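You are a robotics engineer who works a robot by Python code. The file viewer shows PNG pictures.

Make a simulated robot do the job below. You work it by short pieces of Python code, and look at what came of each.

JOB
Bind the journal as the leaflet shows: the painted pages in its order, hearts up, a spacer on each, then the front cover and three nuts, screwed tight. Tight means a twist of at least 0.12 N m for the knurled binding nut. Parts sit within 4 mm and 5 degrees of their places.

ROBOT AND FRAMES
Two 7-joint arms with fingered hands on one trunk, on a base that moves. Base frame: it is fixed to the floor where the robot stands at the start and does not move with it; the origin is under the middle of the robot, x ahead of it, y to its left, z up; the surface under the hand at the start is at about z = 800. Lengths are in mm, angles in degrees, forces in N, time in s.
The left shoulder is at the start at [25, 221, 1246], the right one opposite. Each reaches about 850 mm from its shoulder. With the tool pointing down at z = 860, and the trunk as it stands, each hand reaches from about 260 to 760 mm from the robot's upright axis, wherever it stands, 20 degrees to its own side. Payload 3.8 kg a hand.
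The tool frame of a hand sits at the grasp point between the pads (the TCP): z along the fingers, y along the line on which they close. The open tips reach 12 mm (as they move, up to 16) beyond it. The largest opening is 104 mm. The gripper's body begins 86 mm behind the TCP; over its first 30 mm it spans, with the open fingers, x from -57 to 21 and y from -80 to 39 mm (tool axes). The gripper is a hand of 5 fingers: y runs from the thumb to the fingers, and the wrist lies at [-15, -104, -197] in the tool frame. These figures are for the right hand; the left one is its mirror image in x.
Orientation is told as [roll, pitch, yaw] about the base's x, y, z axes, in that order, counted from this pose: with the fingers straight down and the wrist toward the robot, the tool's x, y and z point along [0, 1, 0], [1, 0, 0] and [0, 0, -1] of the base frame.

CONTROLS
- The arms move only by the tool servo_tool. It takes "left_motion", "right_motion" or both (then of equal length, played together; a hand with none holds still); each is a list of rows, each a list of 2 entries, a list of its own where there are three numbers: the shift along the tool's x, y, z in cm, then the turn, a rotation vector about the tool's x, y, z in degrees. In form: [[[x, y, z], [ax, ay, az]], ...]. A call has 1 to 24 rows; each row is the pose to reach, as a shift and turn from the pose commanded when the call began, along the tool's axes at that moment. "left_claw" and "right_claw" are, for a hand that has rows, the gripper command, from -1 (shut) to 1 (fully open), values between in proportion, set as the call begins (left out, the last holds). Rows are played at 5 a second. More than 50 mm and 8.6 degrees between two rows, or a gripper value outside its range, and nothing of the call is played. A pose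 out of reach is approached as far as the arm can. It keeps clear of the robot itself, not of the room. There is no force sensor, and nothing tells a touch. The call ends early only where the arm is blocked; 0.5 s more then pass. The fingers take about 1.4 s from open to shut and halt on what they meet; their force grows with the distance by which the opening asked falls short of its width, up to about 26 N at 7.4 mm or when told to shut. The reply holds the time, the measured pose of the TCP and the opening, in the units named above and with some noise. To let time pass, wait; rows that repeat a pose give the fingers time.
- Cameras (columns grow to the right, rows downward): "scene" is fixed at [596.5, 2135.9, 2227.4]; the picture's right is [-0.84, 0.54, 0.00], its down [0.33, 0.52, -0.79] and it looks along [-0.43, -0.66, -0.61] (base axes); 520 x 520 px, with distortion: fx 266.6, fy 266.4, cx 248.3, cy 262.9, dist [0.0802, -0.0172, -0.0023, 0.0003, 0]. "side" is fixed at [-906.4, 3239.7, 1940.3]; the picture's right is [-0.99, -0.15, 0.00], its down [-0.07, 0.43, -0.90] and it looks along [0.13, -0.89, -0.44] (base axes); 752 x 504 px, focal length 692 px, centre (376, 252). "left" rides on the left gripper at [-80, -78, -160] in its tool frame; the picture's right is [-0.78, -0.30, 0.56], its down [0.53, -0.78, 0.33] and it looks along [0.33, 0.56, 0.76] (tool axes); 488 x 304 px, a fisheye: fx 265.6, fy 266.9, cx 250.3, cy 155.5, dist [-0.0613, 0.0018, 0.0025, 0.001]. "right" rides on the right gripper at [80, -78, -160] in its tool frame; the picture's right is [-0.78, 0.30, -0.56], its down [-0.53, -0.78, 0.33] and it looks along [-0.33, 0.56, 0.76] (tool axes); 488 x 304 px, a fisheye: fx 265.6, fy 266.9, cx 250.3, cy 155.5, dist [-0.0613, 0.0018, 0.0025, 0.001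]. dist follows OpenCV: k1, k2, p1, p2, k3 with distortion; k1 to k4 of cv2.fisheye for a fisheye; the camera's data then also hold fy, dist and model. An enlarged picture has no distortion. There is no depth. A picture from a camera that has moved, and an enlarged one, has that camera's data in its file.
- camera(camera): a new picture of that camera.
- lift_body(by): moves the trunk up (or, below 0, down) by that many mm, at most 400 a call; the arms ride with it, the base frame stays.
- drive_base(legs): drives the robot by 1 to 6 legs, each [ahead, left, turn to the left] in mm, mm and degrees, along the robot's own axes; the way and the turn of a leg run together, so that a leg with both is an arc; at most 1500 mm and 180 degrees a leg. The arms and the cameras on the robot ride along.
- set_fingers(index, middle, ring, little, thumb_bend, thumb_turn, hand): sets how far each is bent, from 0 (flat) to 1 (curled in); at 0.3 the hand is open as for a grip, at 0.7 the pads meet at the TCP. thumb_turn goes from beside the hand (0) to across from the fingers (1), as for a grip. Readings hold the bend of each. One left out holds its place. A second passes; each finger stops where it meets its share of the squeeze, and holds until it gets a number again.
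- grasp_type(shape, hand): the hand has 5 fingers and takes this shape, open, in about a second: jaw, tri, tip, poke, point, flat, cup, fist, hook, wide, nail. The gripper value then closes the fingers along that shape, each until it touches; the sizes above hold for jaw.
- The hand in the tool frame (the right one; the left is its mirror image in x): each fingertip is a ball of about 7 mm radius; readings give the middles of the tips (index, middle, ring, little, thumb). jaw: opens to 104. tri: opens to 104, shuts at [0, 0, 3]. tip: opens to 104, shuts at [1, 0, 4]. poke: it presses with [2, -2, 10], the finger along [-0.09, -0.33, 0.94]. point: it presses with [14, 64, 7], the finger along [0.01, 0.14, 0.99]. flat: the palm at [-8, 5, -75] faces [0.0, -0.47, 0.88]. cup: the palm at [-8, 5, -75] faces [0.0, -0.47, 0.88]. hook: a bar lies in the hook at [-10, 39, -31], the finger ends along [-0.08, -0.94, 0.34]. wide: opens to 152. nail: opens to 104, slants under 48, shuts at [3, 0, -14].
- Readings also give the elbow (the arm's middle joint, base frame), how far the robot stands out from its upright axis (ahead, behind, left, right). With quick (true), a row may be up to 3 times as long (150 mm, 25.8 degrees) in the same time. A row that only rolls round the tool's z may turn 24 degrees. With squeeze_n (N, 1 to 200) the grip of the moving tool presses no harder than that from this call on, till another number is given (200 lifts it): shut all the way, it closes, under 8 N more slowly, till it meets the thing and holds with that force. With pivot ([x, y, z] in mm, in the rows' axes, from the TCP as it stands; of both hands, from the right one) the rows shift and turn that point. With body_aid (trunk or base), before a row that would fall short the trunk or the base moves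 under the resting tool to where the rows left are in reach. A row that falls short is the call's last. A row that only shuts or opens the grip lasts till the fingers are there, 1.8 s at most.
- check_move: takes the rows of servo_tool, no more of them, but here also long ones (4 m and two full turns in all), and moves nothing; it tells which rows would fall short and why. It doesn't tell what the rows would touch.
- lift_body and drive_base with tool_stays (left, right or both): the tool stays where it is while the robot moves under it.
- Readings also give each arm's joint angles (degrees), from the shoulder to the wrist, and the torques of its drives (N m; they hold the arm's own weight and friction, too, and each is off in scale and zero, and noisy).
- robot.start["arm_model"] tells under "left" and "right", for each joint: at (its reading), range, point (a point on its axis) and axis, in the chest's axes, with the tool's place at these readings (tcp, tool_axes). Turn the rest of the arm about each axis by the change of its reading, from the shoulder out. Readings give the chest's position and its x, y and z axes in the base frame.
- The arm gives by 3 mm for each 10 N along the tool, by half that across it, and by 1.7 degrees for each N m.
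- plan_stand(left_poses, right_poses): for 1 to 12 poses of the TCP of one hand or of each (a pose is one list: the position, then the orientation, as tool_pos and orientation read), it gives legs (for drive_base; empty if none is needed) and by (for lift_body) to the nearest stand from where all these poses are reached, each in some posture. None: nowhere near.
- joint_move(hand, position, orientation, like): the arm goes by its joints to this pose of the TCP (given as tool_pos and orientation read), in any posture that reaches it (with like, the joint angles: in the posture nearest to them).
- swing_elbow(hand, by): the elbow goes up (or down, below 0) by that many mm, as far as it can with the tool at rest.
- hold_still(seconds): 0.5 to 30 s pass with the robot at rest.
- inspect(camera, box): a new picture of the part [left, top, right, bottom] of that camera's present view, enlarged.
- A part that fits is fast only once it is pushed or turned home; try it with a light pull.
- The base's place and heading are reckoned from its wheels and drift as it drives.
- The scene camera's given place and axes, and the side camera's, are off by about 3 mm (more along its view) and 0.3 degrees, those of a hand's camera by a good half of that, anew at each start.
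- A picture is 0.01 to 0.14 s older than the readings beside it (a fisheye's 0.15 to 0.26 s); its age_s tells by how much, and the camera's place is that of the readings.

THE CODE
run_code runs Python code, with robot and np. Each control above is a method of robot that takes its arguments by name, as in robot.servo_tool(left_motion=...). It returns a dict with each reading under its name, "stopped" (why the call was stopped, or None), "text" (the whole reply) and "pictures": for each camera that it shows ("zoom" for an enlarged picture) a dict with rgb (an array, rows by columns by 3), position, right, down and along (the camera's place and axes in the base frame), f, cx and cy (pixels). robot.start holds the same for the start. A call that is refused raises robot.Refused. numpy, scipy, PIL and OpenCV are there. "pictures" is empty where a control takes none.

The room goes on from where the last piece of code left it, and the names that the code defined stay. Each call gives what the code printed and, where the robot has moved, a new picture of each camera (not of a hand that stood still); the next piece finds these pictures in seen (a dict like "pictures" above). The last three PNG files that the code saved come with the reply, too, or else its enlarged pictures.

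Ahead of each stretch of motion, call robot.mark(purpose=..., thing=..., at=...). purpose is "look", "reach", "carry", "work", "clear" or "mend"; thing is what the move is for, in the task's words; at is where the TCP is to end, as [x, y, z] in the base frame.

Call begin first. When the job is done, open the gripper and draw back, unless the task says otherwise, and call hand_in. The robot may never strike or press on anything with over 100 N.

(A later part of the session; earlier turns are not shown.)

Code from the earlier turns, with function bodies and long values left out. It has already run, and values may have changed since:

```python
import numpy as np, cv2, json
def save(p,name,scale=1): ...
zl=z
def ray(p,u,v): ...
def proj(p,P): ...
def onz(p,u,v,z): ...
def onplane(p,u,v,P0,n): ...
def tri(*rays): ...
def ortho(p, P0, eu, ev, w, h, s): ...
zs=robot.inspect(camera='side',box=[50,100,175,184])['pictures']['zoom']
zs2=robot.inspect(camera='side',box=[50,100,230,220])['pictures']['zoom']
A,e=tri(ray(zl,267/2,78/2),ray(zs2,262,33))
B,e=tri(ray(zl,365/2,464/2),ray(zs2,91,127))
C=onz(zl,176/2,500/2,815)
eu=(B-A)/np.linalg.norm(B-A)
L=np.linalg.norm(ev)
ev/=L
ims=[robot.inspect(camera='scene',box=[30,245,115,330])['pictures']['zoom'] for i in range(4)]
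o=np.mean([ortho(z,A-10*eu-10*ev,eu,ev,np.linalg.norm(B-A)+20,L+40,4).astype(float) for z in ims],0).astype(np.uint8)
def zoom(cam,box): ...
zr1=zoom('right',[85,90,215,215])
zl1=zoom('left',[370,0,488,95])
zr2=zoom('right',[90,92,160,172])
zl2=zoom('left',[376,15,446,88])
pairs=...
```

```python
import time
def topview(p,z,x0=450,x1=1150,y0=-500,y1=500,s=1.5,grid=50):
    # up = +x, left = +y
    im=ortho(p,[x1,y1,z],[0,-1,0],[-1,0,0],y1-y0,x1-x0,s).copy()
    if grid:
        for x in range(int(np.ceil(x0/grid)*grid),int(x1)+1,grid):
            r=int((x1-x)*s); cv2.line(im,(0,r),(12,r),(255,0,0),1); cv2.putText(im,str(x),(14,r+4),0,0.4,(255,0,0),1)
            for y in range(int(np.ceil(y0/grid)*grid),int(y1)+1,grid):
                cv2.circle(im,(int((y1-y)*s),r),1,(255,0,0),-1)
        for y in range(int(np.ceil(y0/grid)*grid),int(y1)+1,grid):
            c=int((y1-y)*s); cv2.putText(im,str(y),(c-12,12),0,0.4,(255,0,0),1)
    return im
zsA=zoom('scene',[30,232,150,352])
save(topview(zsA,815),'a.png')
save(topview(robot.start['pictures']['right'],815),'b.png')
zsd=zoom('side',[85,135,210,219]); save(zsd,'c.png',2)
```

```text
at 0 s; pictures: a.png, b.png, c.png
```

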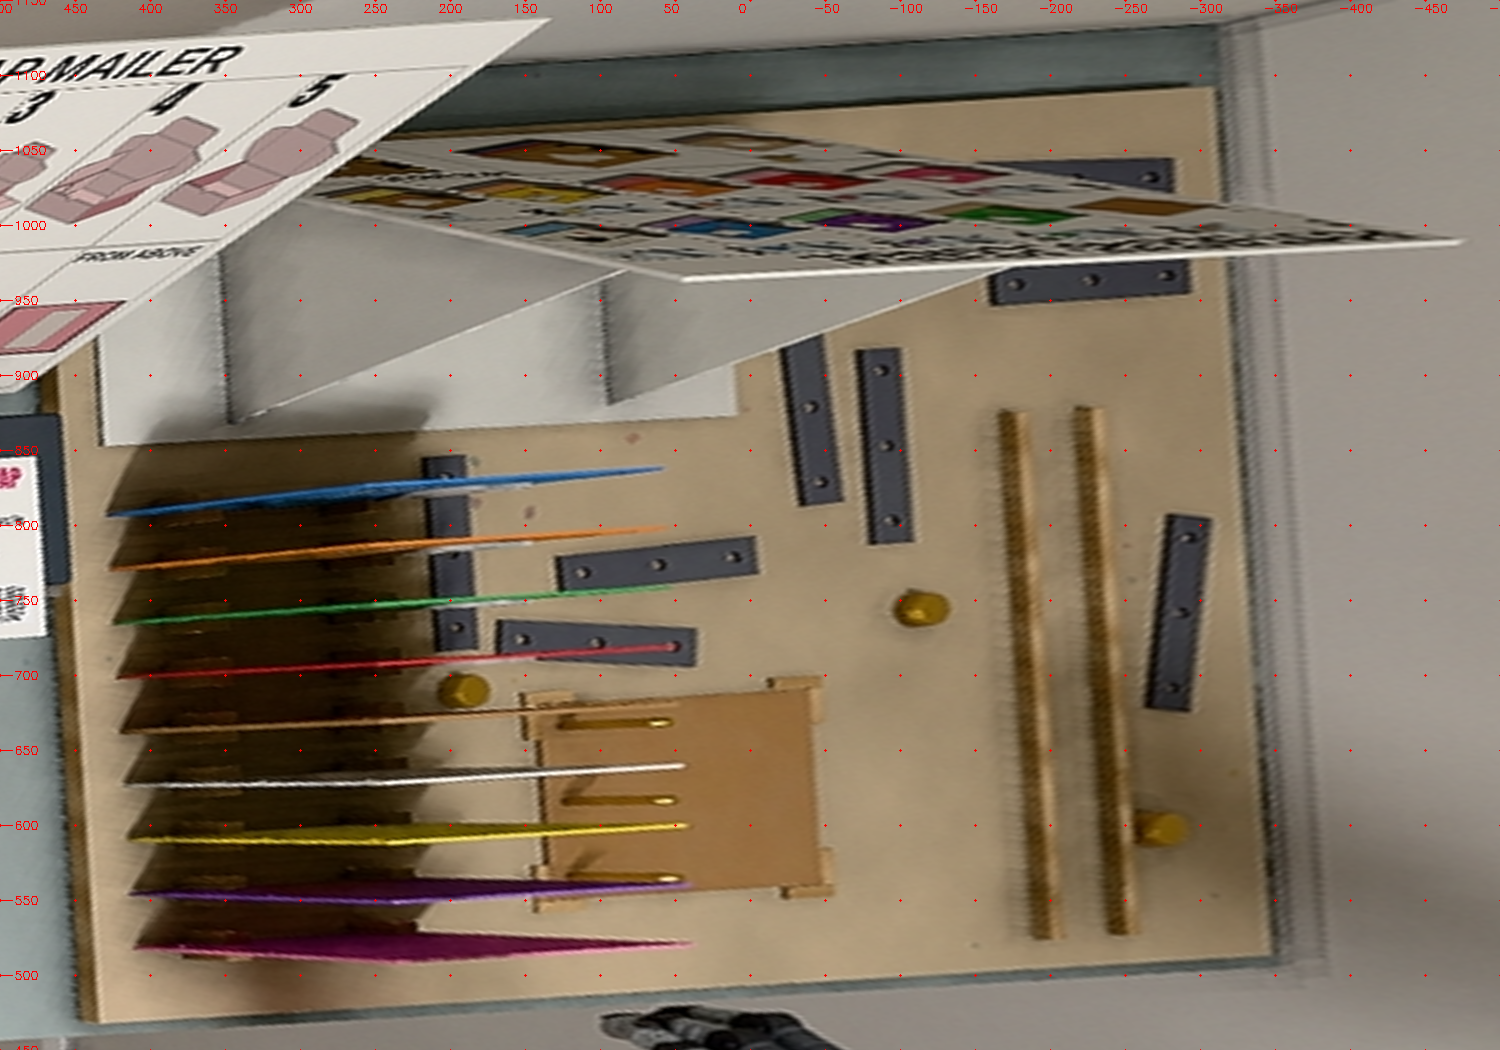

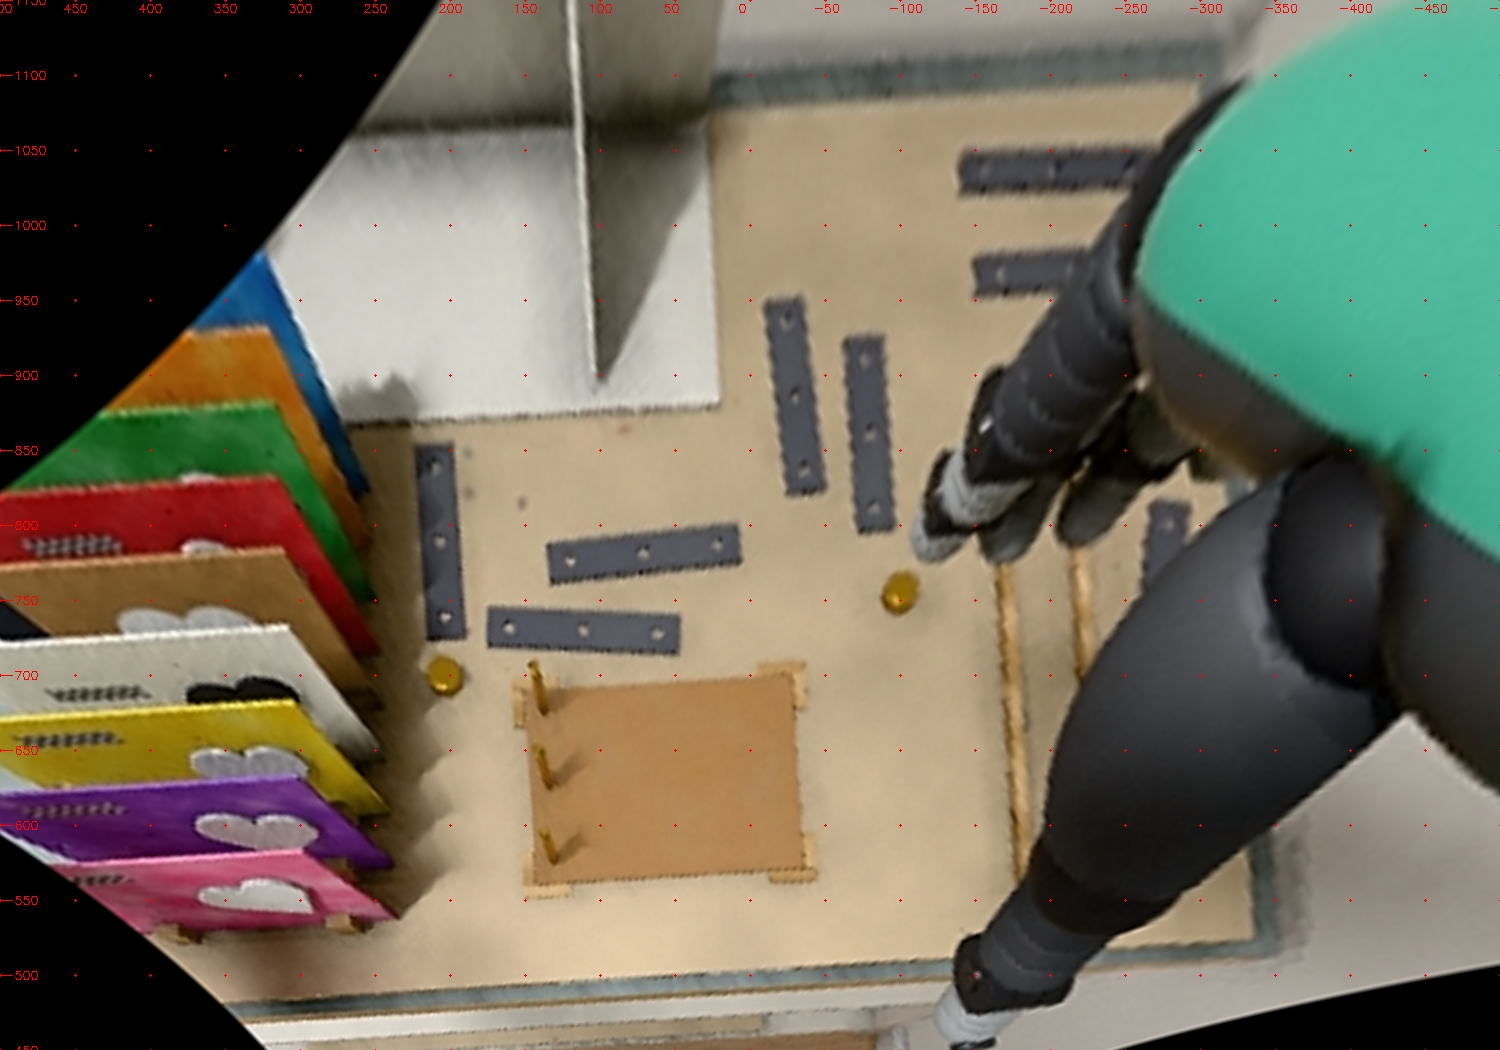

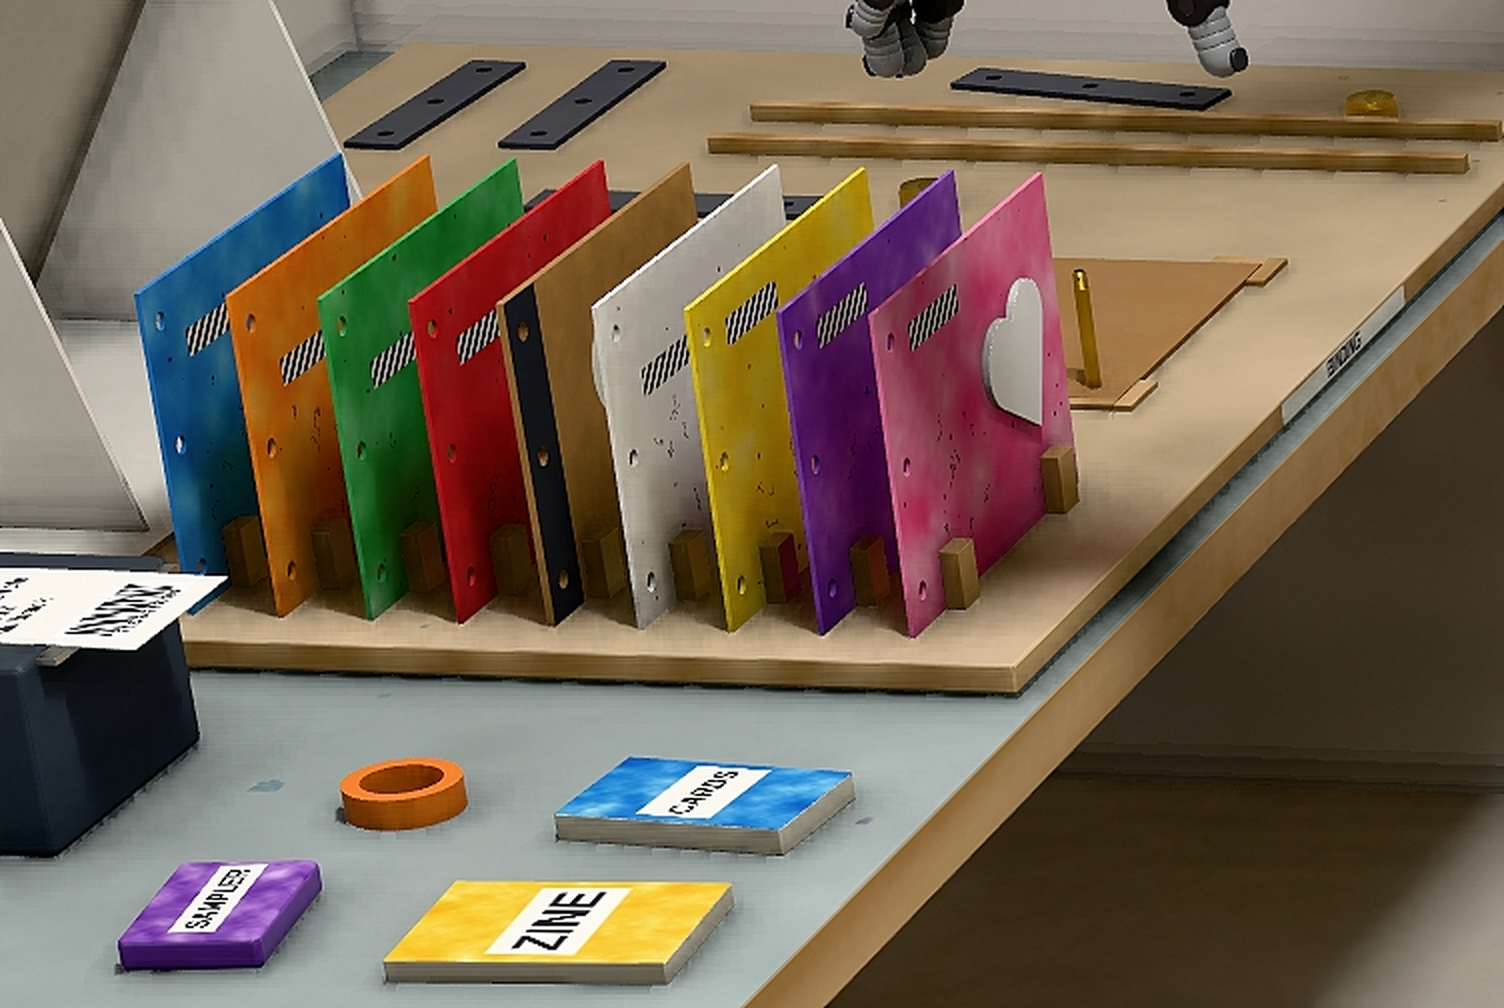

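```python
z1=zoom('side',[190,200,400,340]); save(z1,'a.png',2)
z2=zoom('scene',[130,230,260,360]); save(z2,'b.png',2)
z3=zoom('side',[130,30,330,164]); save(z3,'c.png',2)
```

```text
at 0 s; pictures: a.png, b.png, c.png
```

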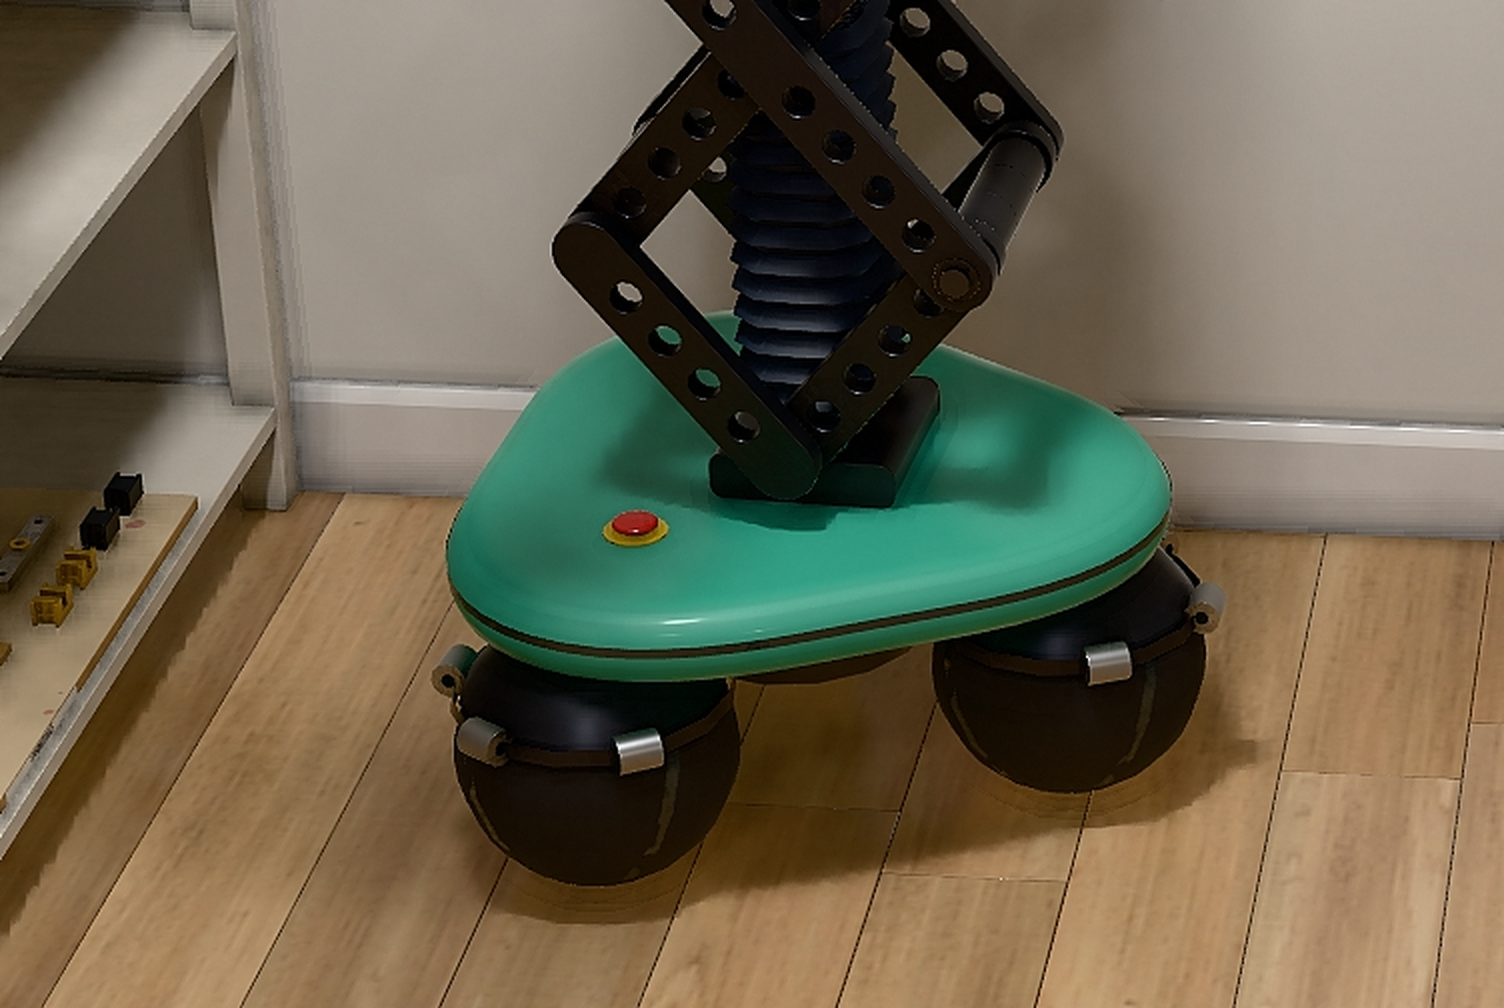

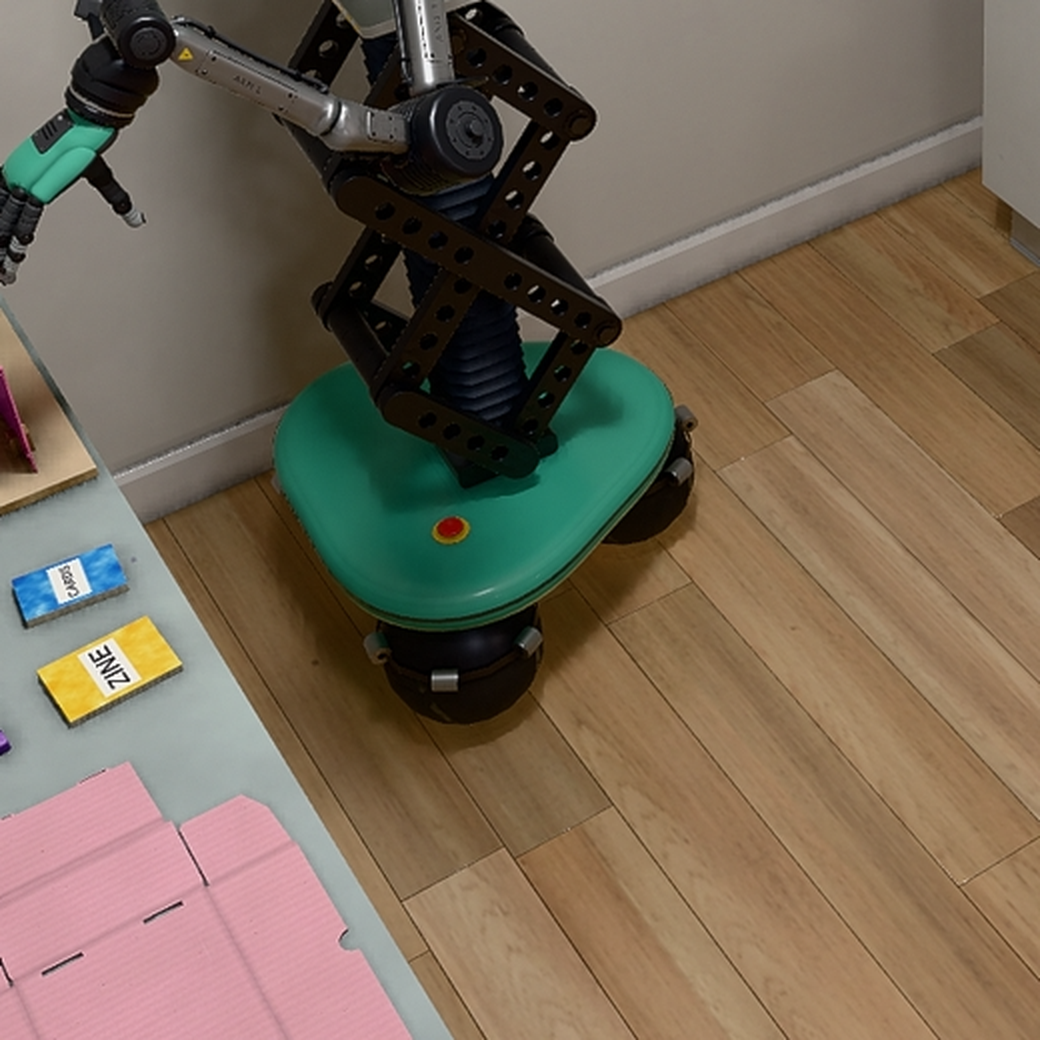

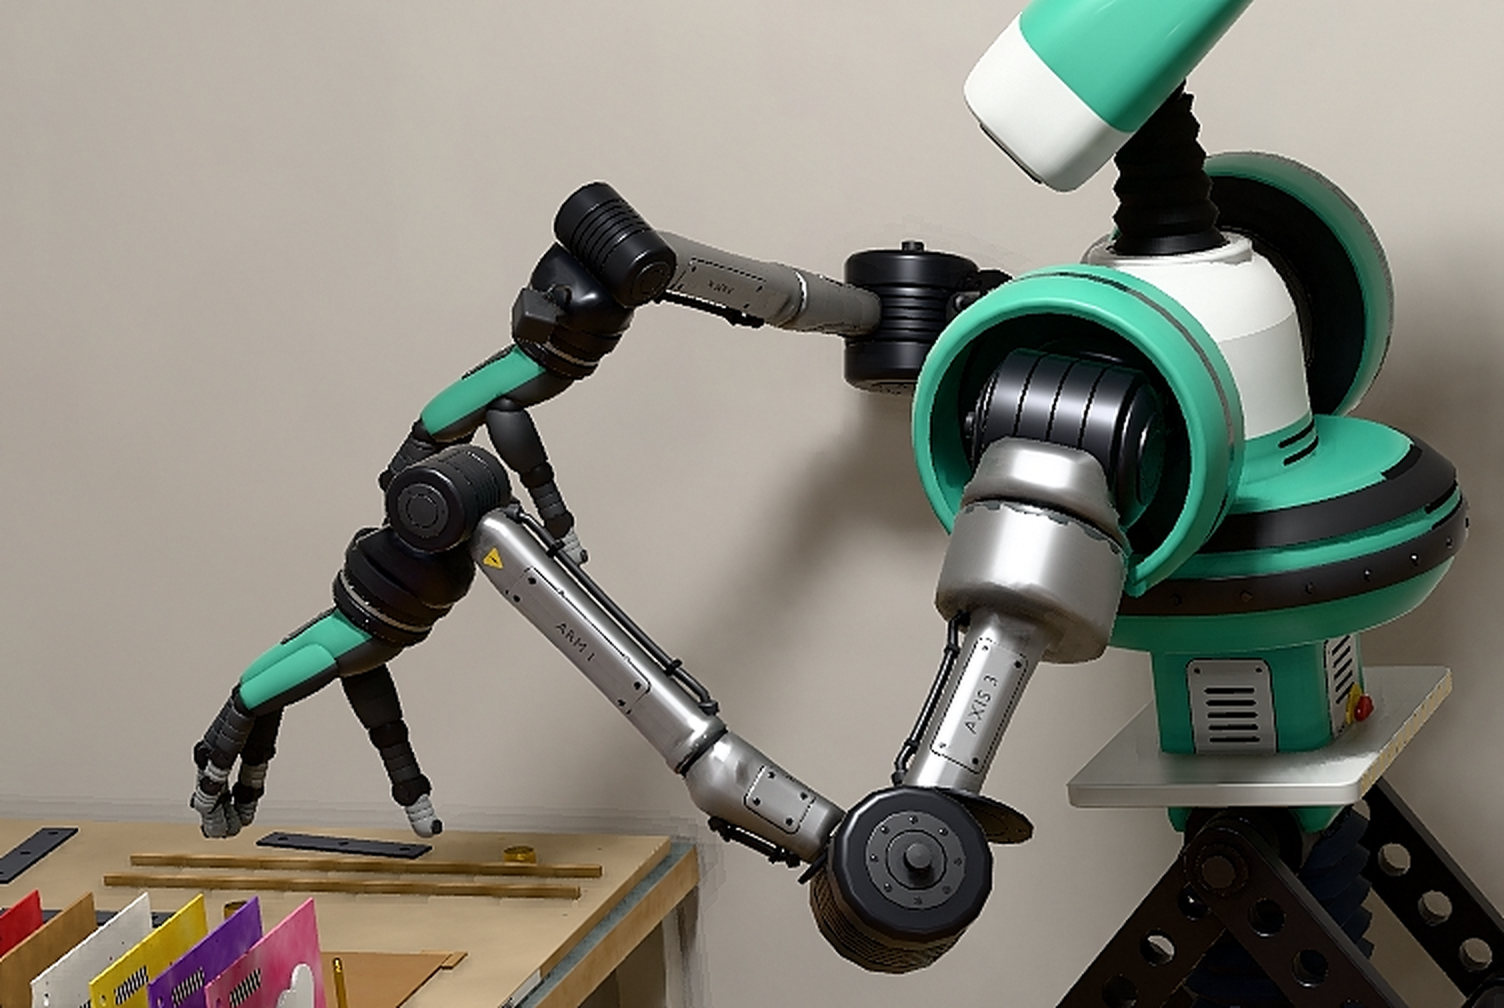

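```python
for u,v in [(300,490),(460,498),(1200,533),(1500,541)]: print('skirt side',onz(z1,u/2,v/2,0))
for u,v in [(145,525),(270,472),(640,314),(980,168)]: print('skirt scene',onz(z2,u/2,v/2,0))
print('leg',onz(z1,285/2,510/2,0))
for u,v in [(118,485),(450,1040)]: print('bench edge',onz(z2,u/2,v/2,800))
for u,v in [(275,465),(300,540),(350,600),(440,622),(540,590),(672,450)]: print('base',onz(z2,u/2,v/2,230))
for u,v in [(448,570),(1170,500)]: print('base side',onz(z1,u/2,v/2,230))
from scipy.spatial.transform import Rotation as Rot
R0=np.array([[0,1,0],[1,0,0],[0,0,-1.]]).T
def R_of(rpy): return Rot.from_euler('xyz',rpy,degrees=True).as_matrix()@R0
def rpy_of(R): return Rot.from_matrix(R@R0.T).as_euler('xyz',degrees=True)
AM=robot.start['arm_model']
def fk(hand,q,chest_p,chest_R,full=False):
    m=AM[hand]; R=np.eye(3); t=np.zeros(3); pts=[];axs=[]
    for i in range(7):
        p=np.array(m['point'][i]);a=np.array(m['axis'][i]);a=a/np.linalg.norm(a)
        pts.append(R@p+t); axs.append(R@a)
        Ri=Rot.from_rotvec(a*np.radians(q[i]-m['at'][i])).as_matrix()
        t=R@(p-Ri@p)+t; R=R@Ri
    P=chest_R@(R@np.array(m['tcp'])+t)+chest_p; RR=chest_R@R@np.array(m['tool_axes']).T
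    if full: return P,RR,np.array(pts)@chest_R.T+chest_p,np.array(axs)@chest_R.T
    return P,RR
st=robot.start
cp=np.array(st['chest position']);cR=np.array(st['chest axes']).T
for h in ['left','right']:
    P,RR,pts,axs=fk(h,st[h+'_joint angles'],cp,cR,True); print(P,st[h+'_tool_pos'],rpy_of(RR)); print(pts)
    print(np.linalg.norm(pts[3]-pts[1]),np.linalg.norm(pts[5]-pts[3]))
```

```text
skirt side [ 536.34 -371.04    0.  ]
skirt side [ 396.05 -377.15    0.  ]
skirt side [-240.73 -408.46    0.  ]
skirt side [-492.61 -431.98    0.  ]
skirt scene [ 367.79 -383.29    0.  ]
skirt scene [ 176.43 -394.25    0.  ]
skirt scene [-460.56 -433.29    0.  ]
skirt scene [-1160.31  -478.19     0.  ]
leg [ 536.46 -333.29    0.  ]
bench edge [455.92 453.52 800.  ]
bench edge [ 416.92 1180.89  800.  ]
base [ 209.55 -142.74  230.  ]
base [229.41  13.35 230.  ]
base [212.31 150.25 230.  ]
base [130.86 246.75 230.  ]
base [  2.97 263.92 230.  ]
base [-257.08  120.83  230.  ]
base side [215.03 164.15 230.  ]
base side [-288.01  -25.39  230.  ]
[ 435.96  407.14 1051.06] [436.5, 407.1, 1051.1] [0.03 0.03 0.06]
[[  24.66  152.5  1245.52]
 [  24.66  221.5  1245.52]
 [  35.05  275.94 1177.62]
 [  84.86  412.04 1030.51]
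 [ 174.38  429.07 1090.25]
 [ 331.61  421.89 1248.4 ]
 [ 364.66  421.96 1204.41]]
293.52618334648764 329.3365458858367
[ 496.14   -4.8  1109.98] [496.0, -5.1, 1108.9] [-0.03 -0.    0.09]
[[  24.66 -151.7  1245.45]
 [  24.66 -220.7  1245.46]
 [ 102.77 -257.13 1229.64]
 [ 298.32 -317.36 1201.35]
 [ 347.92 -225.68 1233.39]
 [ 391.73  -19.91 1307.27]
 [ 424.8   -19.79 1263.4 ]]
293.5625932145846 329.2767875795487
at 0 s; pictures: none, as the robot has not moved
```

```python
def Rpage_rack(a,yaw=3.0):
    a=np.radians(a); z=np.array([0,np.cos(a),-np.sin(a)]);y=np.array([1.,0,0]);x=np.cross(y,z)
    return Rot.from_euler('z',yaw,degrees=True).as_matrix()@np.stack([x,y,z],1)
def Rpage_flat(a,tilt=0,yaw=3.0):
    return Rot.from_euler('z',yaw,degrees=True).as_matrix()@Rot.from_euler('x',-tilt,degrees=True).as_matrix()@Rot.from_euler('y',90,degrees=True).as_matrix()@Rpage_rack(a,0)
print(Rpage_flat(20),rpy_of(Rpage_flat(20)),rpy_of(Rpage_rack(20)))
P=lambda p,R:[*map(float,p),*map(float,rpy_of(R))]
r=robot.plan_stand(right_poses=[[1038,-207,826,0,0,0]]); print(r['text'])
r=robot.plan_stand(right_poses=[[1038,-207,826,0,0,0],P([680,-18,870],Rpage_flat(15)),P([530,250,925],Rpage_rack(15)),P([830,265,925],Rpage_rack(15)),[625,132,830,0,0,90],[888,-30,826,0,0,90],[742,-280,826,0,0,-90]]); print(r['text'])
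r=robot.check_move(right_motion=[[[0,10,10],[0,0,0]],[[0,30,20],[0,0,0]]]); print(r)
```

```text
solution.py:74: UserWarning: Gimbal lock detected. Setting third angle to zero since it is not possible to uniquely determine all angles.
[[ 0.92  0.   -0.39]
 [ 0.39  0.    0.92]
 [ 0.   -1.   -0.  ]] [67. 90.  0.] [70.  0.  3.]
legs: [[150.0, -75.0, 0.0], [0.0, 0.0, 30.0]]
by: -300.0
code9:9: UserWarning: Gimbal lock detected. Setting third angle to zero since it is not possible to uniquely determine all angles.
  r=robot.plan_stand(right_poses=[[1038,-207,826,0,0,0],P([680,-18,870],Rpage_flat(15)),P([530,250,925],Rpage_rack(15)),P([830,265,925],Rpage_rack(15)),[625,132,830,0,0,90],[888,-30,826,0,0,90],[742,-280,826,0,0,-90]]); print(r['text'])
legs: [[150.0, -75.0, 0.0], [0.0, 0.0, 60.0]]
by: -100.0
{'stopped': None, 'text': 'right hand would fall short: row 2 (row 2: the arm is stretched; short by 96.0 mm and 0.0 degrees; the last pose is in reach with the trunk moved by -300.0 mm; with body_aid the robot looks for a place from which the rows are in reach)\nright fingertips at the last pose, as now bent (base frame): [[855.0, 0.0, 907.0], [856.0, -17.0, 906.0], [856.0, -34.0, 910.0], [854.0, -49.0, 929.0], [738.0, -6.0, 908.0]]', 'right hand would fall short': 'row 2 (row 2: the arm is stretched; short by 96.0 mm and 0.0 degrees; the last pose is in reach with the trunk moved by -300.0 mm; with body_aid the robot looks for a place from which the rows are in reach)', 'right fingertips at the last pose, as now bent (base frame)': [[855.0, 0.0, 907.0], [856.0, -17.0, 906.0], [856.0, -34.0, 910.0], [854.0, -49.0, 929.0], [738.0, -6.0, 908.0]], 'pictures': {}}
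at 0 s; pictures: scene, side
```

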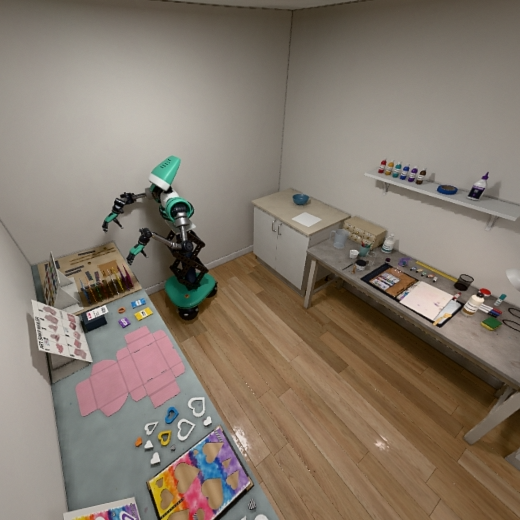

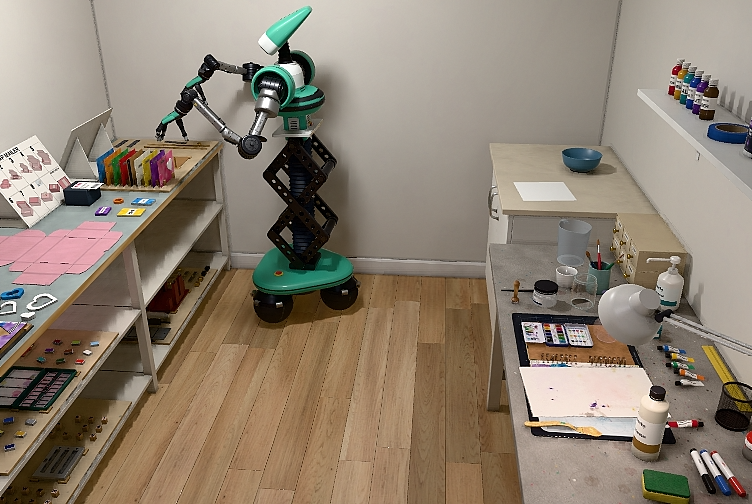

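```python
import warnings; warnings.filterwarnings('ignore')
def rel_row(P0,R0_,P1,R1):
    return [list(map(float,R0_.T@(np.array(P1,float)-P0)/10)),list(map(float,Rot.from_matrix(R0_.T@R1).as_rotvec(degrees=True)))]
Pr=np.array(st['right_tool_pos']);Rr=R_of(st['right_orientation'])
import re
for z in [826,1000,700]:
  for x in [680,700,720,740,760,780,800,820,840,860,880,900]:
    r=robot.check_move(right_motion=[rel_row(Pr,Rr,[x,-206,z],R0)])
    print(z,x,r['text'].split('\n')[0][30:210])
```

```text
826 680 
826 700 
826 720 ow 1 (row 1: the arm is stretched; short by 12.0 mm and 0.0 degrees; the last pose is in reach with the trunk moved by -100.0 mm; with body_aid the robot looks for a place from whi
826 740 ow 1 (row 1: the arm is stretched; short by 36.0 mm and 0.0 degrees; the last pose is in reach with the trunk moved by -150.0 mm; with body_aid the robot looks for a place from whi
826 760 ow 1 (row 1: the arm is stretched; short by 59.0 mm and 0.0 degrees; the last pose is in reach with the trunk moved by -200.0 mm; with body_aid the robot looks for a place from whi
826 780 ow 1 (row 1: the arm is stretched; short by 83.0 mm and 0.0 degrees; the last pose is in reach with the trunk moved by -250.0 mm; with body_aid the robot looks for a place from whi
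826 800 ow 1 (row 1: the arm is stretched; short by 106.0 mm and 0.0 degrees; the last pose is in reach with the trunk moved by -300.0 mm; with body_aid the robot looks for a place from wh
826 820 ow 1 (row 1: the arm is stretched; short by 128.0 mm and 0.0 degrees; the last pose is in reach with the trunk moved by -200.0 mm; with body_aid the robot looks for a place from wh
826 840 ow 1 (row 1: the arm is stretched; short by 150.0 mm and 0.0 degrees; the last pose is in reach with the trunk moved by -250.0 mm; with body_aid the robot looks for a place from wh
826 860 ow 1 (row 1: the arm is stretched; short by 172.0 mm and 0.0 degrees; no clear posture reaches the last pose from here; it does with the base 100.0 mm ahead and 0.0 to the left and
826 880 ow 1 (row 1: the arm is stretched; short by 193.0 mm and 0.0 degrees; no clear posture reaches the last pose from here; it does with the base 100.0 mm ahead and 0.0 to the left and
826 900 ow 1 (row 1: the arm is stretched; short by 215.0 mm and 0.0 degrees; no clear posture reaches the last pose from here; it does with the base 100.0 mm ahead and 0.0 to the left and
1000 680 
1000 700 
1000 720 
1000 740 
1000 760 ow 1 (row 1: joint 7 at its end (1 is at the shoulder); short by 12.0 mm and 0.0 degrees; the last pose is in reach with the trunk moved by -50.0 mm; with body_aid the robot looks 
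1000 780 ow 1 (row 1: joint 7 at its end (1 is at the shoulder); short by 36.0 mm and 0.0 degrees; the last pose is in reach with the trunk moved by -150.0 mm; with body_aid the robot looks
1000 800 ow 1 (row 1: the arm is stretched; short by 62.0 mm and 0.0 degrees; no clear posture reaches the last pose from here; it does with the base 100.0 mm ahead and 0.0 to the left; wit
1000 820 ow 1 (row 1: the arm is stretched; short by 86.0 mm and 0.0 degrees; no clear posture reaches the last pose from here; it does with the base 100.0 mm ahead and 0.0 to the left and 
1000 840 ow 1 (row 1: the arm is stretched; short by 108.0 mm and 0.0 degrees; no clear posture reaches the last pose from here; it does with the base 100.0 mm ahead and 0.0 to the left and
1000 860 ow 1 (row 1: the arm is stretched; short by 131.0 mm and 0.0 degrees; no clear posture reaches the last pose from here; it does with the base 200.0 mm ahead and 0.0 to the left; wi
1000 880 ow 1 (row 1: the arm is stretched; short by 154.0 mm and 0.0 degrees; no clear posture reaches the last pose from here; it does with the base 200.0 mm ahead and 0.0 to the left; wi
1000 900 ow 1 (row 1: the arm is stretched; short by 175.0 mm and 0.0 degrees; no clear posture reaches the last pose from here; it does with the base 200.0 mm ahead and 0.0 to the left; wi
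700 680 ow 1 (row 1: the arm is stretched; short by 37.0 mm and 0.0 degrees; the last pose is in reach with the trunk moved by -100.0 mm; with body_aid the robot looks for a place from whi
700 700 ow 1 (row 1: the arm is stretched; short by 61.0 mm and 0.0 degrees; the last pose is in reach with the trunk moved by -150.0 mm; with body_aid the robot looks for a place from whi
700 720 ow 1 (row 1: the arm is stretched; short by 81.0 mm and 0.0 degrees; the last pose is in reach with the trunk moved by -150.0 mm; with body_aid the robot looks for a place from whi
700 740 ow 1 (row 1: the arm is stretched; short by 104.0 mm and 0.0 degrees; the last pose is in reach with the trunk moved by -200.0 mm; with body_aid the robot looks for a place from wh
700 760 ow 1 (row 1: the arm is stretched; short by 125.0 mm and 0.0 degrees; the last pose is in reach with the trunk moved by -200.0 mm; with body_aid the robot looks for a place from wh
700 780 ow 1 (row 1: the arm is stretched; short by 147.0 mm and 0.0 degrees; the last pose is in reach with the trunk moved by -250.0 mm; with body_aid the robot looks for a place from wh
700 800 ow 1 (row 1: the arm is stretched; short by 167.0 mm and 0.0 degrees; the last pose is in reach with the trunk moved by -300.0 mm; with body_aid the robot looks for a place from wh
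700 820 ow 1 (row 1: the arm is stretched; short by 187.0 mm and 0.0 degrees; the last pose is in reach with the trunk moved by -300.0 mm; with body_aid the robot looks for a place from wh
700 840 ow 1 (row 1: the arm is stretched; short by 208.0 mm and 0.0 degrees; the last pose is in reach with the trunk moved by -250.0 mm; with body_aid the robot looks for a place from wh
700 860 ow 1 (row 1: the arm is stretched; short by 228.0 mm and 0.0 degrees; the last pose is in reach with the trunk moved by -300.0 mm; with body_aid the robot looks for a place from wh
700 880 ow 1 (row 1: the arm is stretched; short by 248.0 mm and 0.0 degrees; no clear posture reaches the last pose from here; it does with the base 100.0 mm ahead and 0.0 to the left and
700 900 ow 1 (row 1: the arm is stretched; short by 268.0 mm and 0.0 degrees; no clear posture reaches the last pose from here; it does with the base 100.0 mm ahead and 0.0 to the left and
at 0 s; pictures: scene, side
```

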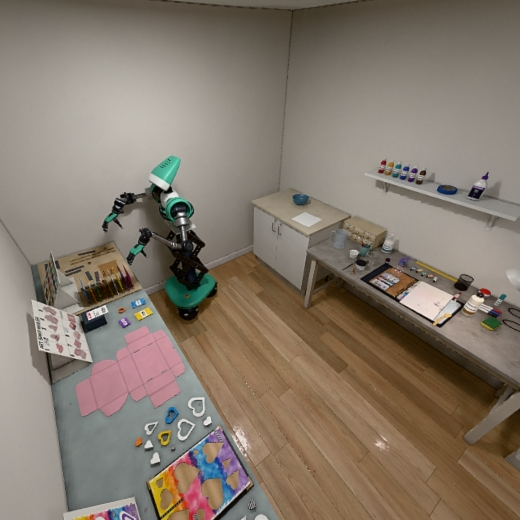

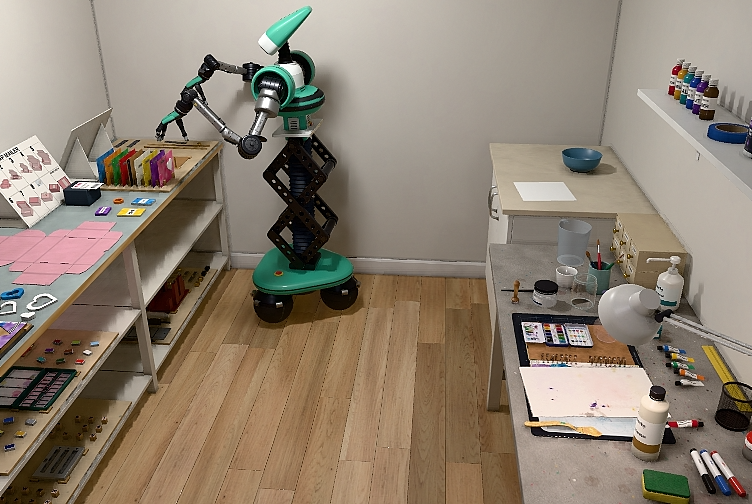

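```python
def rv(a,th):
    K=np.array([[0,-a[2],a[1]],[a[2],0,-a[0]],[-a[1],a[0],0]]); return np.eye(3)+np.sin(th)*K+(1-np.cos(th))*K@K
_M={h:(np.array(AM[h]['point']),np.array(AM[h]['axis'])/np.linalg.norm(AM[h]['axis'],axis=1)[:,None],np.array(AM[h]['at']),np.array(AM[h]['range']),np.array(AM[h]['tcp']),Rot.from_matrix(np.array(AM[h]['tool_axes']).T).as_matrix()) for h in AM}
def fk(hand,q,cp,cR,full=False):
    Pp,Aa,at,rg,tcp,TA=_M[hand]; R=cR.copy(); t=np.array(cp,float); pts=np.zeros((7,3));axs=np.zeros((7,3))
    for i in range(7):
        pts[i]=R@Pp[i]+t; axs[i]=R@Aa[i]
        Ri=rv(Aa[i],np.radians(q[i]-at[i])); t=R@(Pp[i]-Ri@Pp[i])+t; R=R@Ri
    if full: return R@tcp+t,R@TA,pts,axs
    return R@tcp+t,R@TA
def sub1(a,p,q):
    p=p-a*(a@p);q=q-a*(a@q); return np.arctan2(a@np.cross(p,q),p@q)
def sub2(a1,a2,p,q):
    # rot(a1,t1) rot(a2,t2) p = q
    c=a1@a2; al=(c*(a2@p)-a1@q)/(c*c-1); be=(c*(a1@q)-a2@p)/(c*c-1); n=np.cross(a1,a2)
    g2=(p@p-al*al-be*be-2*al*be*c)/(n@n)
    if g2<0: g2=0
    out=[]
    for s in (1,-1):
        z=al*a1+be*a2+s*np.sqrt(g2)*n
        out.append((sub1(a1,z,q),sub1(a2,p,z)))
    return out
def three(a1,a2,a3,R):
    out=[]
    for t1,t2 in sub2(a1,a2,a3,R@a3):
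        R3=(rv(a1,t1)@rv(a2,t2)).T@R; p=np.cross(a3,a2); out.append((t1,t2,sub1(a3,p,R3@p)))
    return out
def wrap(x): return (x+180)%360-180
def ik_all(hand,P,R,cp,cR,sw=np.arange(-60,150,5)):
    # swivel 0 = elbow down, 90 = elbow outward, 180 = up
    Pp,Aa,at,rg,tcp,TA=_M[hand]
    S=Pp[1];E=Pp[3];W=Pp[5]
    Pc=cR.T@(np.array(P,float)-cp);Rc=cR.T@R; D=Rc@TA.T; Wt=Pc+D@(W-tcp); d=np.linalg.norm(Wt-S)
    l1=np.linalg.norm(E-S);l2=np.linalg.norm(W-E)
    if d>l1+l2-2 or d<200: return []
    from scipy.optimize import brentq
    f=lambda q:np.linalg.norm(E+rv(Aa[3],np.radians(q-at[3]))@(W-E)-S)-d
    try:q4=brentq(f,2,170)
    except: return []
    R4=rv(Aa[3],np.radians(q4-at[3]));W4=E+R4@(W-E)
    def frame(w,e):
        a=w/np.linalg.norm(w);b=e-a*(a@e);b/=np.linalg.norm(b);return np.stack([a,b,np.cross(a,b)],1)
    F0=frame(W4-S,E-S); a=(Wt-S)/d; dn=cR.T@np.array([0,0,-1.]);dn=dn-a*(a@dn);dn/=np.linalg.norm(dn); o=np.cross(a,dn)*(-1 if hand=='right' else 1)
    out=[]
    for s in sw:
        F=frame(Wt-S,np.cos(np.radians(s))*dn+np.sin(np.radians(s))*o); Rs=F@F0.T
        el=cR@(S+Rs@(E-S))+cp
        for t in three(Aa[0],Aa[1],Aa[2],Rs):
            q123=at[:3]+np.degrees(t); q123=np.array([wrap(q123[0]-50)+50,wrap(q123[1]),wrap(q123[2])])
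            if np.any(q123<rg[:3,0]) or np.any(q123>rg[:3,1]): continue
            for w in three(Aa[4],Aa[5],Aa[6],(Rs@R4).T@D):
                q=np.r_[q123,q4,wrap(at[4:]+np.degrees(w))]
                m=min(np.min(q-rg[:,0]),np.min(rg[:,1]-q))
                out.append((s,q,m,el))
    return out
so=ik_all('right',Pr,Rr,cp,cR)
for s,q,m,el in so[::3]: print(s,q,round(m),el,np.linalg.norm(fk('right',q,cp,cR)[0]-Pr).round(1))
```

```text
-5 [  39.2   -22.4   -20.05  105.74  -22.85 -111.35   12.6 ] 1 [ 204.39 -100.   1047.2 ] 0.2
0 [  40.81  -18.5   -22.23  105.74  161.88  112.68 -163.58] 2 [ 214.02 -117.39 1046.34] 0.1
10 [  44.39  -10.89  -26.81  105.74   -8.36 -114.4    24.42] 1 [ 232.55 -152.39 1049.77] 0.2
15 [  46.38   -7.2   -29.24  105.74  176.65  114.79 -151.45] -13 [ 241.31 -169.74 1054.03] 0.1
25 [  50.8    -0.1   -34.45  105.74    6.68 -114.57   36.84] 0 [ 257.48 -203.46 1067.49] 0.2
30 [  53.25    3.29  -37.26  105.74 -168.35  113.96 -139.07] -4 [ 264.78 -219.59 1076.58] 0.1
40 [  58.69    9.67  -43.37  105.74   21.27 -111.82   48.78] 3 [ 277.5  -249.74 1099.14] 0.2
45 [  61.7    12.63  -46.69  105.74 -154.1   110.31 -127.51] 5 [ 282.83 -263.54 1112.44] 0.1
55 [  68.37   17.97  -53.95  105.74   34.63 -106.5    59.34] 8 [ 291.22 -288.06 1142.58] 0.2
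60 [  72.04   20.32  -57.89  105.74 -141.24  104.25 -117.51] 11 [ 294.23 -298.6  1159.18] 0.1
70 [ 80.02  24.23 -66.42 105.74  46.47 -99.14  68.15] 16 [ 297.73 -315.83 1194.84] 0.2
75 [  84.32   25.75  -70.98  105.74 -129.9    96.32 -109.32] 19 [ 298.2  -322.38 1213.61] 0.0
85 [ 93.4   27.81 -80.57 105.74  56.92 -90.25  75.17] 25 [ 296.57 -331.14 1252.35] 0.2
90 [  98.1    28.32  -85.52  105.74 -119.83   87.03 -102.86] 28 [ 294.48 -333.27 1272.02] 0.0
100 [107.6   28.24 -95.52 105.74  66.35 -80.3   80.55] 35 [ 287.82 -332.95 1311.21] 0.2
105 [ 112.29   27.66 -100.46  105.74 -110.64   76.8   -98.  ] 38 [ 283.31 -330.51 1330.43] 0.0
115 [ 121.3    25.46 -109.99  105.74   75.23  -69.62   84.39] 37 [ 272.09 -321.14 1367.4 ] 0.2
120 [ 125.56   23.88 -114.51  105.74 -101.84   65.95  -94.67] 32 [ 265.46 -314.29 1384.86] 0.0
130 [ 133.46   19.85 -122.95  105.74   84.11  -58.49   86.64] 24 [ 250.43 -296.52 1417.09] 0.2
135 [ 137.08   17.46 -126.85  105.74  -92.78   54.73  -93.03] 20 [ 242.15 -285.73 1431.61] 0.0
145 [ 143.66   12.03 -134.02  105.74   93.84  -47.19   86.89] 13 [ 224.34 -260.76 1456.89] 0.2
at 0 s; pictures: none, as the robot has not moved
```

```python
def Rz(d): return Rot.from_euler('z',d,degrees=True).as_matrix()
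def Rx(d): return Rot.from_euler('x',d,degrees=True).as_matrix()
def Ry(d): return Rot.from_euler('y',d,degrees=True).as_matrix()
def chest_for(bx,by,hd,L):
    return np.array([bx,by,0])+Rz(hd)@np.array([-15+0.3*L,0,1247-L]), Rz(hd)@Ry(3+L*0.05)
def wall_y(x): return -385+0.058*(x-500)
def keyposes(a):
    return {'pink':([530,250,925],Rpage_rack(a)),'blue':([830,265,925],Rpage_rack(a)),'out':([700,20,1000],Rpage_rack(a)),'roll':([690,-10,960],Ry(45)@Rpage_rack(a)),
    'flat':([680,-18,880],Rpage_flat(a)),'flat25':([680,-25,835],Rpage_flat(a,25)),
    'sp':([625,132,840],R_of([0,0,93])),'S1':([790,205,826],R_of([0,0,93])),'S2':([730,110,826],R_of([0,0,0])),'S4':([888,-30,826],R_of([0,0,95])),
    'S6':([742,-280,826],R_of([0,0,-95])),'S7':([970,-215,826],R0),'S8':([1038,-207,826],R0),'N3':([600,-265,826],R0)}
def report(bx,by,hd,L,a=15):
    c,cr=chest_for(bx,by,hd,L); print('stand',bx,by,hd,L)
    for k,(p,R) in keyposes(a).items():
        so=ik_all('right',p,R,c,cr,np.arange(0,140,15)); s=''
        for sw,q,m,el in so:
            if q[5]>0: continue
            s+=f'{sw}:{m:.0f}/{el[1]-wall_y(el[0]):.0f} '
        qq=[q for sw,q,m,el in so if sw==60]
        print(' ',k,s,[x.round().astype(int).tolist() for x in qq if x[5]<0])
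report(170,30,25,0);report(170,30,25,100);report(160,-30,45,100)
```

```text
stand 170 30 25 0
  pink 0:29/182 15:29/147 30:29/124 45:12/115 60:-1/120 75:-4/138 90:7/170 105:15/211 120:4/261  [[33, 42, -81, 115, -47, -43, 173]]
  blue 0:22/308 15:29/281 30:36/257 45:42/239 60:-3/227 75:35/221 90:51/224 105:39/233 120:23/249 135:8/271  [[49, 24, -58, 55, 167, -6, -36]]
  out 0:20/237 15:29/174 30:29/113 45:29/60 60:29/18 75:29/-10 90:29/-22 105:29/-18 120:11/3 135:17/38  [[-18, 48, 5, 115, 96, -19, 30]]
  roll 0:21/227 15:31/168 30:36/111 45:36/60 60:36/20 75:36/-8 90:36/-21 105:16/-19 120:-6/-1 135:22/31  [[-12, 50, 8, 108, 93, -51, 70]]
  flat 0:1/218 15:9/173 30:18/129 45:27/91 60:36/61 75:44/40 90:34/30 105:19/32 120:1/45 135:-14/70  [[11, 48, -12, 80, 103, -79, 88]]
  flat25 0:1/232 15:7/183 30:14/138 45:23/98 60:32/67 75:42/48 90:51/40 105:48/45 120:18/63  [[16, 49, -20, 86, 79, -83, 107]]
  sp 0:22/272 15:31/224 30:39/181 45:47/148 60:47/125 75:47/116 90:47/119 105:33/136 120:14/165  [[35, 42, -50, 97, 70, -57, -33]]
  S1  []
  S2 0:20/293 15:31/252 30:36/217 45:36/191 60:38/175 75:41/171 90:45/178 105:32/197 120:16/226 135:3/263  [[43, 33, -61, 90, 14, -77, 77]]
  S4  []
  S6 0:13/226 15:8/178 30:5/134 45:5/94 60:7/64 75:11/44 90:18/35 105:25/40 120:18/56  [[17, 50, -18, 84, 20, -108, 122]]
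  S7  []
  S8  []
  N3 0:5/282 15:14/222 30:16/159 45:16/98 60:16/42 75:10/-3 90:0/-36 90:0/-36 105:7/-54 120:16/-55 135:16/-40  [[-47, 25, 32, 128, 26, -53, 22]]
stand 170 30 25 100
  pink 0:9/183 15:9/147 30:9/123 45:9/112 60:9/115 75:0/132 90:-3/162 105:9/203 120:6/251  [[44, 48, -79, 135, -30, -54, 158]]
  blue 0:22/309 15:33/267 30:42/229 45:51/199 60:59/178 75:28/167 90:4/168 105:32/181 120:19/203 135:3/235  [[52, 36, -53, 82, 36, -13, 100]]
  out 0:13/244 15:13/175 30:13/110 45:13/53 60:13/8 75:13/-22 90:8/-35 90:13/-35 105:13/-30 120:13/-7 135:13/32  [[-21, 51, 24, 131, 81, -28, 57]]
  roll 0:9/230 15:20/165 30:22/104 45:22/50 60:22/8 75:22/-21 90:10/-33 90:18/-33 105:22/-29 120:-13/-8 135:19/28  [[-15, 54, 26, 122, 95, -58, 84]]
  flat 0:-11/226 15:-1/170 30:10/118 45:21/71 60:31/34 75:41/9 90:34/-2 105:19/1 120:2/19 135:-15/49  [[5, 54, 4, 99, 106, -84, 102]]
  flat25 0:-15/240 15:-8/182 30:2/127 45:12/80 60:23/43 75:34/20 90:40/11 105:25/17 120:22/38 135:13/73  [[14, 55, -6, 104, 85, -92, 117]]
  sp 0:9/288 15:17/232 30:26/182 45:31/141 60:31/111 75:31/96 90:31/95 105:29/110 120:9/138 120:9/138 135:3/179  [[43, 48, -44, 113, 72, -68, -22]]
  S1 0:22/340 15:30/311 30:36/284 45:42/261 60:48/245 75:52/236 90:52/235 105:35/241 120:17/255 135:-4/276  [[69, 25, -57, 59, 84, -66, -48]]
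  S2 0:20/308 15:19/260 30:18/217 45:19/184 60:22/161 75:27/151 90:34/154 105:32/170 120:15/199 120:2/199 135:2/237  [[52, 39, -56, 108, 21, -93, 76]]
  S4 0:19/239 15:22/224 30:26/209 45:29/197 60:31/187 75:31/181 90:31/179 105:24/181 120:8/187 135:-8/196  [[73, 37, -49, 33, 95, -82, -84]]
  S6 0:-0/233 15:-6/176 30:-10/123 45:-10/76 60:-7/40 75:-1/17 90:7/7 105:17/13 120:25/33 135:23/66  [[14, 57, -3, 101, 26, -122, 119]]
  S7 0:46/200 15:48/169 30:50/139 45:54/113 60:56/93 75:56/79 90:56/74 105:44/76 120:18/87 135:1/105  [[52, 53, -30, 58, 47, -57, 18]]
  S8  []
  N3 0:1/284 15:1/225 30:1/164 45:1/106 60:1/54 75:1/12 90:1/-17 105:1/-31 120:1/-29 135:1/-12  [[-48, 21, 50, 143, 41, -66, 18]]
stand 160 -30 45 100
  pink 0:6/154 15:6/129 30:6/116 45:6/117 60:6/131 75:-3/158 90:-2/196 105:6/241 120:1/292  [[30, 55, -64, 138, -34, -64, 162]]
  blue 0:28/298 15:39/252 30:50/211 45:52/179 60:52/157 75:19/147 90:-2/149 105:21/164 120:12/191 135:5/227  [[32, 49, -29, 92, 17, -17, 118]]
  out 0:5/249 15:5/177 30:5/109 45:5/50 60:5/2 75:5/-30 75:5/-30 90:5/-44 105:5/-40 120:5/-17 135:5/22  [[-42, 33, 48, 139, 77, -27, 59]]
  roll 0:7/235 15:13/167 30:13/103 45:13/46 60:13/1 60:3/1 75:11/-29 75:11/-29 90:13/-43 105:13/-40 120:-14/-19 135:13/18  [[-39, 36, 53, 131, 93, -58, 85], [141, 144, -127, 131, 93, -58, 85]]
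  flat 0:-12/229 15:-2/169 30:10/112 45:21/62 45:0/62 60:33/21 60:6/21 75:26/-7 75:8/-7 90:10/-20 90:14/-20 105:22/-17 120:4/1 135:-15/33  [[-27, 43, 39, 109, 105, -82, 104], [153, 137, -141, 109, 105, -82, 104]]
  flat25 0:-17/239 15:-9/177 30:1/118 45:12/67 45:1/67 60:24/28 60:0/28 75:31/2 75:3/2 90:11/-8 90:14/-8 105:31/-1 120:31/21 135:17/58  [[-22, 49, 33, 113, 84, -91, 121], [158, 131, -147, 113, 84, -91, 121]]
  sp 0:9/276 15:17/219 30:22/168 45:22/127 60:22/99 75:22/85 90:22/86 105:12/103 105:8/103 120:22/134 135:17/177  [[14, 56, -13, 122, 68, -67, -15]]
  S1 0:22/333 15:27/296 30:34/262 45:42/234 60:50/214 75:58/204 90:58/203 105:38/212 120:16/230 135:-2/256  [[55, 46, -40, 73, 80, -65, -39]]
  S2 0:20/294 15:16/246 30:14/205 45:15/173 60:18/152 75:23/144 90:29/150 105:26/169 120:4/199 120:11/199 135:8/240  [[33, 51, -35, 115, 20, -97, 81]]
  S4 0:11/238 15:16/206 30:22/175 45:28/149 60:35/129 75:42/116 90:43/112 105:28/116 120:11/128 135:-7/148  [[39, 60, -15, 59, 93, -80, -72]]
  S6 0:-2/233 15:-9/172 30:-13/114 45:-13/64 45:-13/64 60:-9/24 60:-9/24 75:-3/-1 75:-3/-1 90:6/-12 90:6/-12 105:16/-6 120:20/15 135:18/51  [[-23, 49, 37, 111, 26, -124, 122], [157, 131, -143, 111, 26, -124, 122]]
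  S7 0:40/202 15:41/160 30:44/121 45:49/87 60:54/60 75:60/42 90:51/35 105:3/38 105:18/38 120:49/52 135:40/76  [[3, 61, 22, 74, 44, -61, 24]]
  S8 0:43/198 15:43/175 30:43/153 45:43/134 60:43/119 75:43/109 90:43/105 105:43/107 120:22/115  [[41, 63, -13, 45, 50, -53, 14]]
  N3 30:-5/201 45:-5/143 60:-5/89 75:-5/43  [[-53, -8, 62, 149, 42, -63, 11]]
at 0 s; pictures: none, as the robot has not moved
```

```python
zl3=zoom('left',[265,65,405,190]); save(zl3,'a.png',2.5)
zr3=zoom('right',[0,30,100,145]); save(zr3,'b.png',2.5)
zl4=zoom('left',[210,0,400,110]); save(zl4,'c.png',2.5)
```

```text
at 0 s; pictures: a.png, b.png, c.png
```

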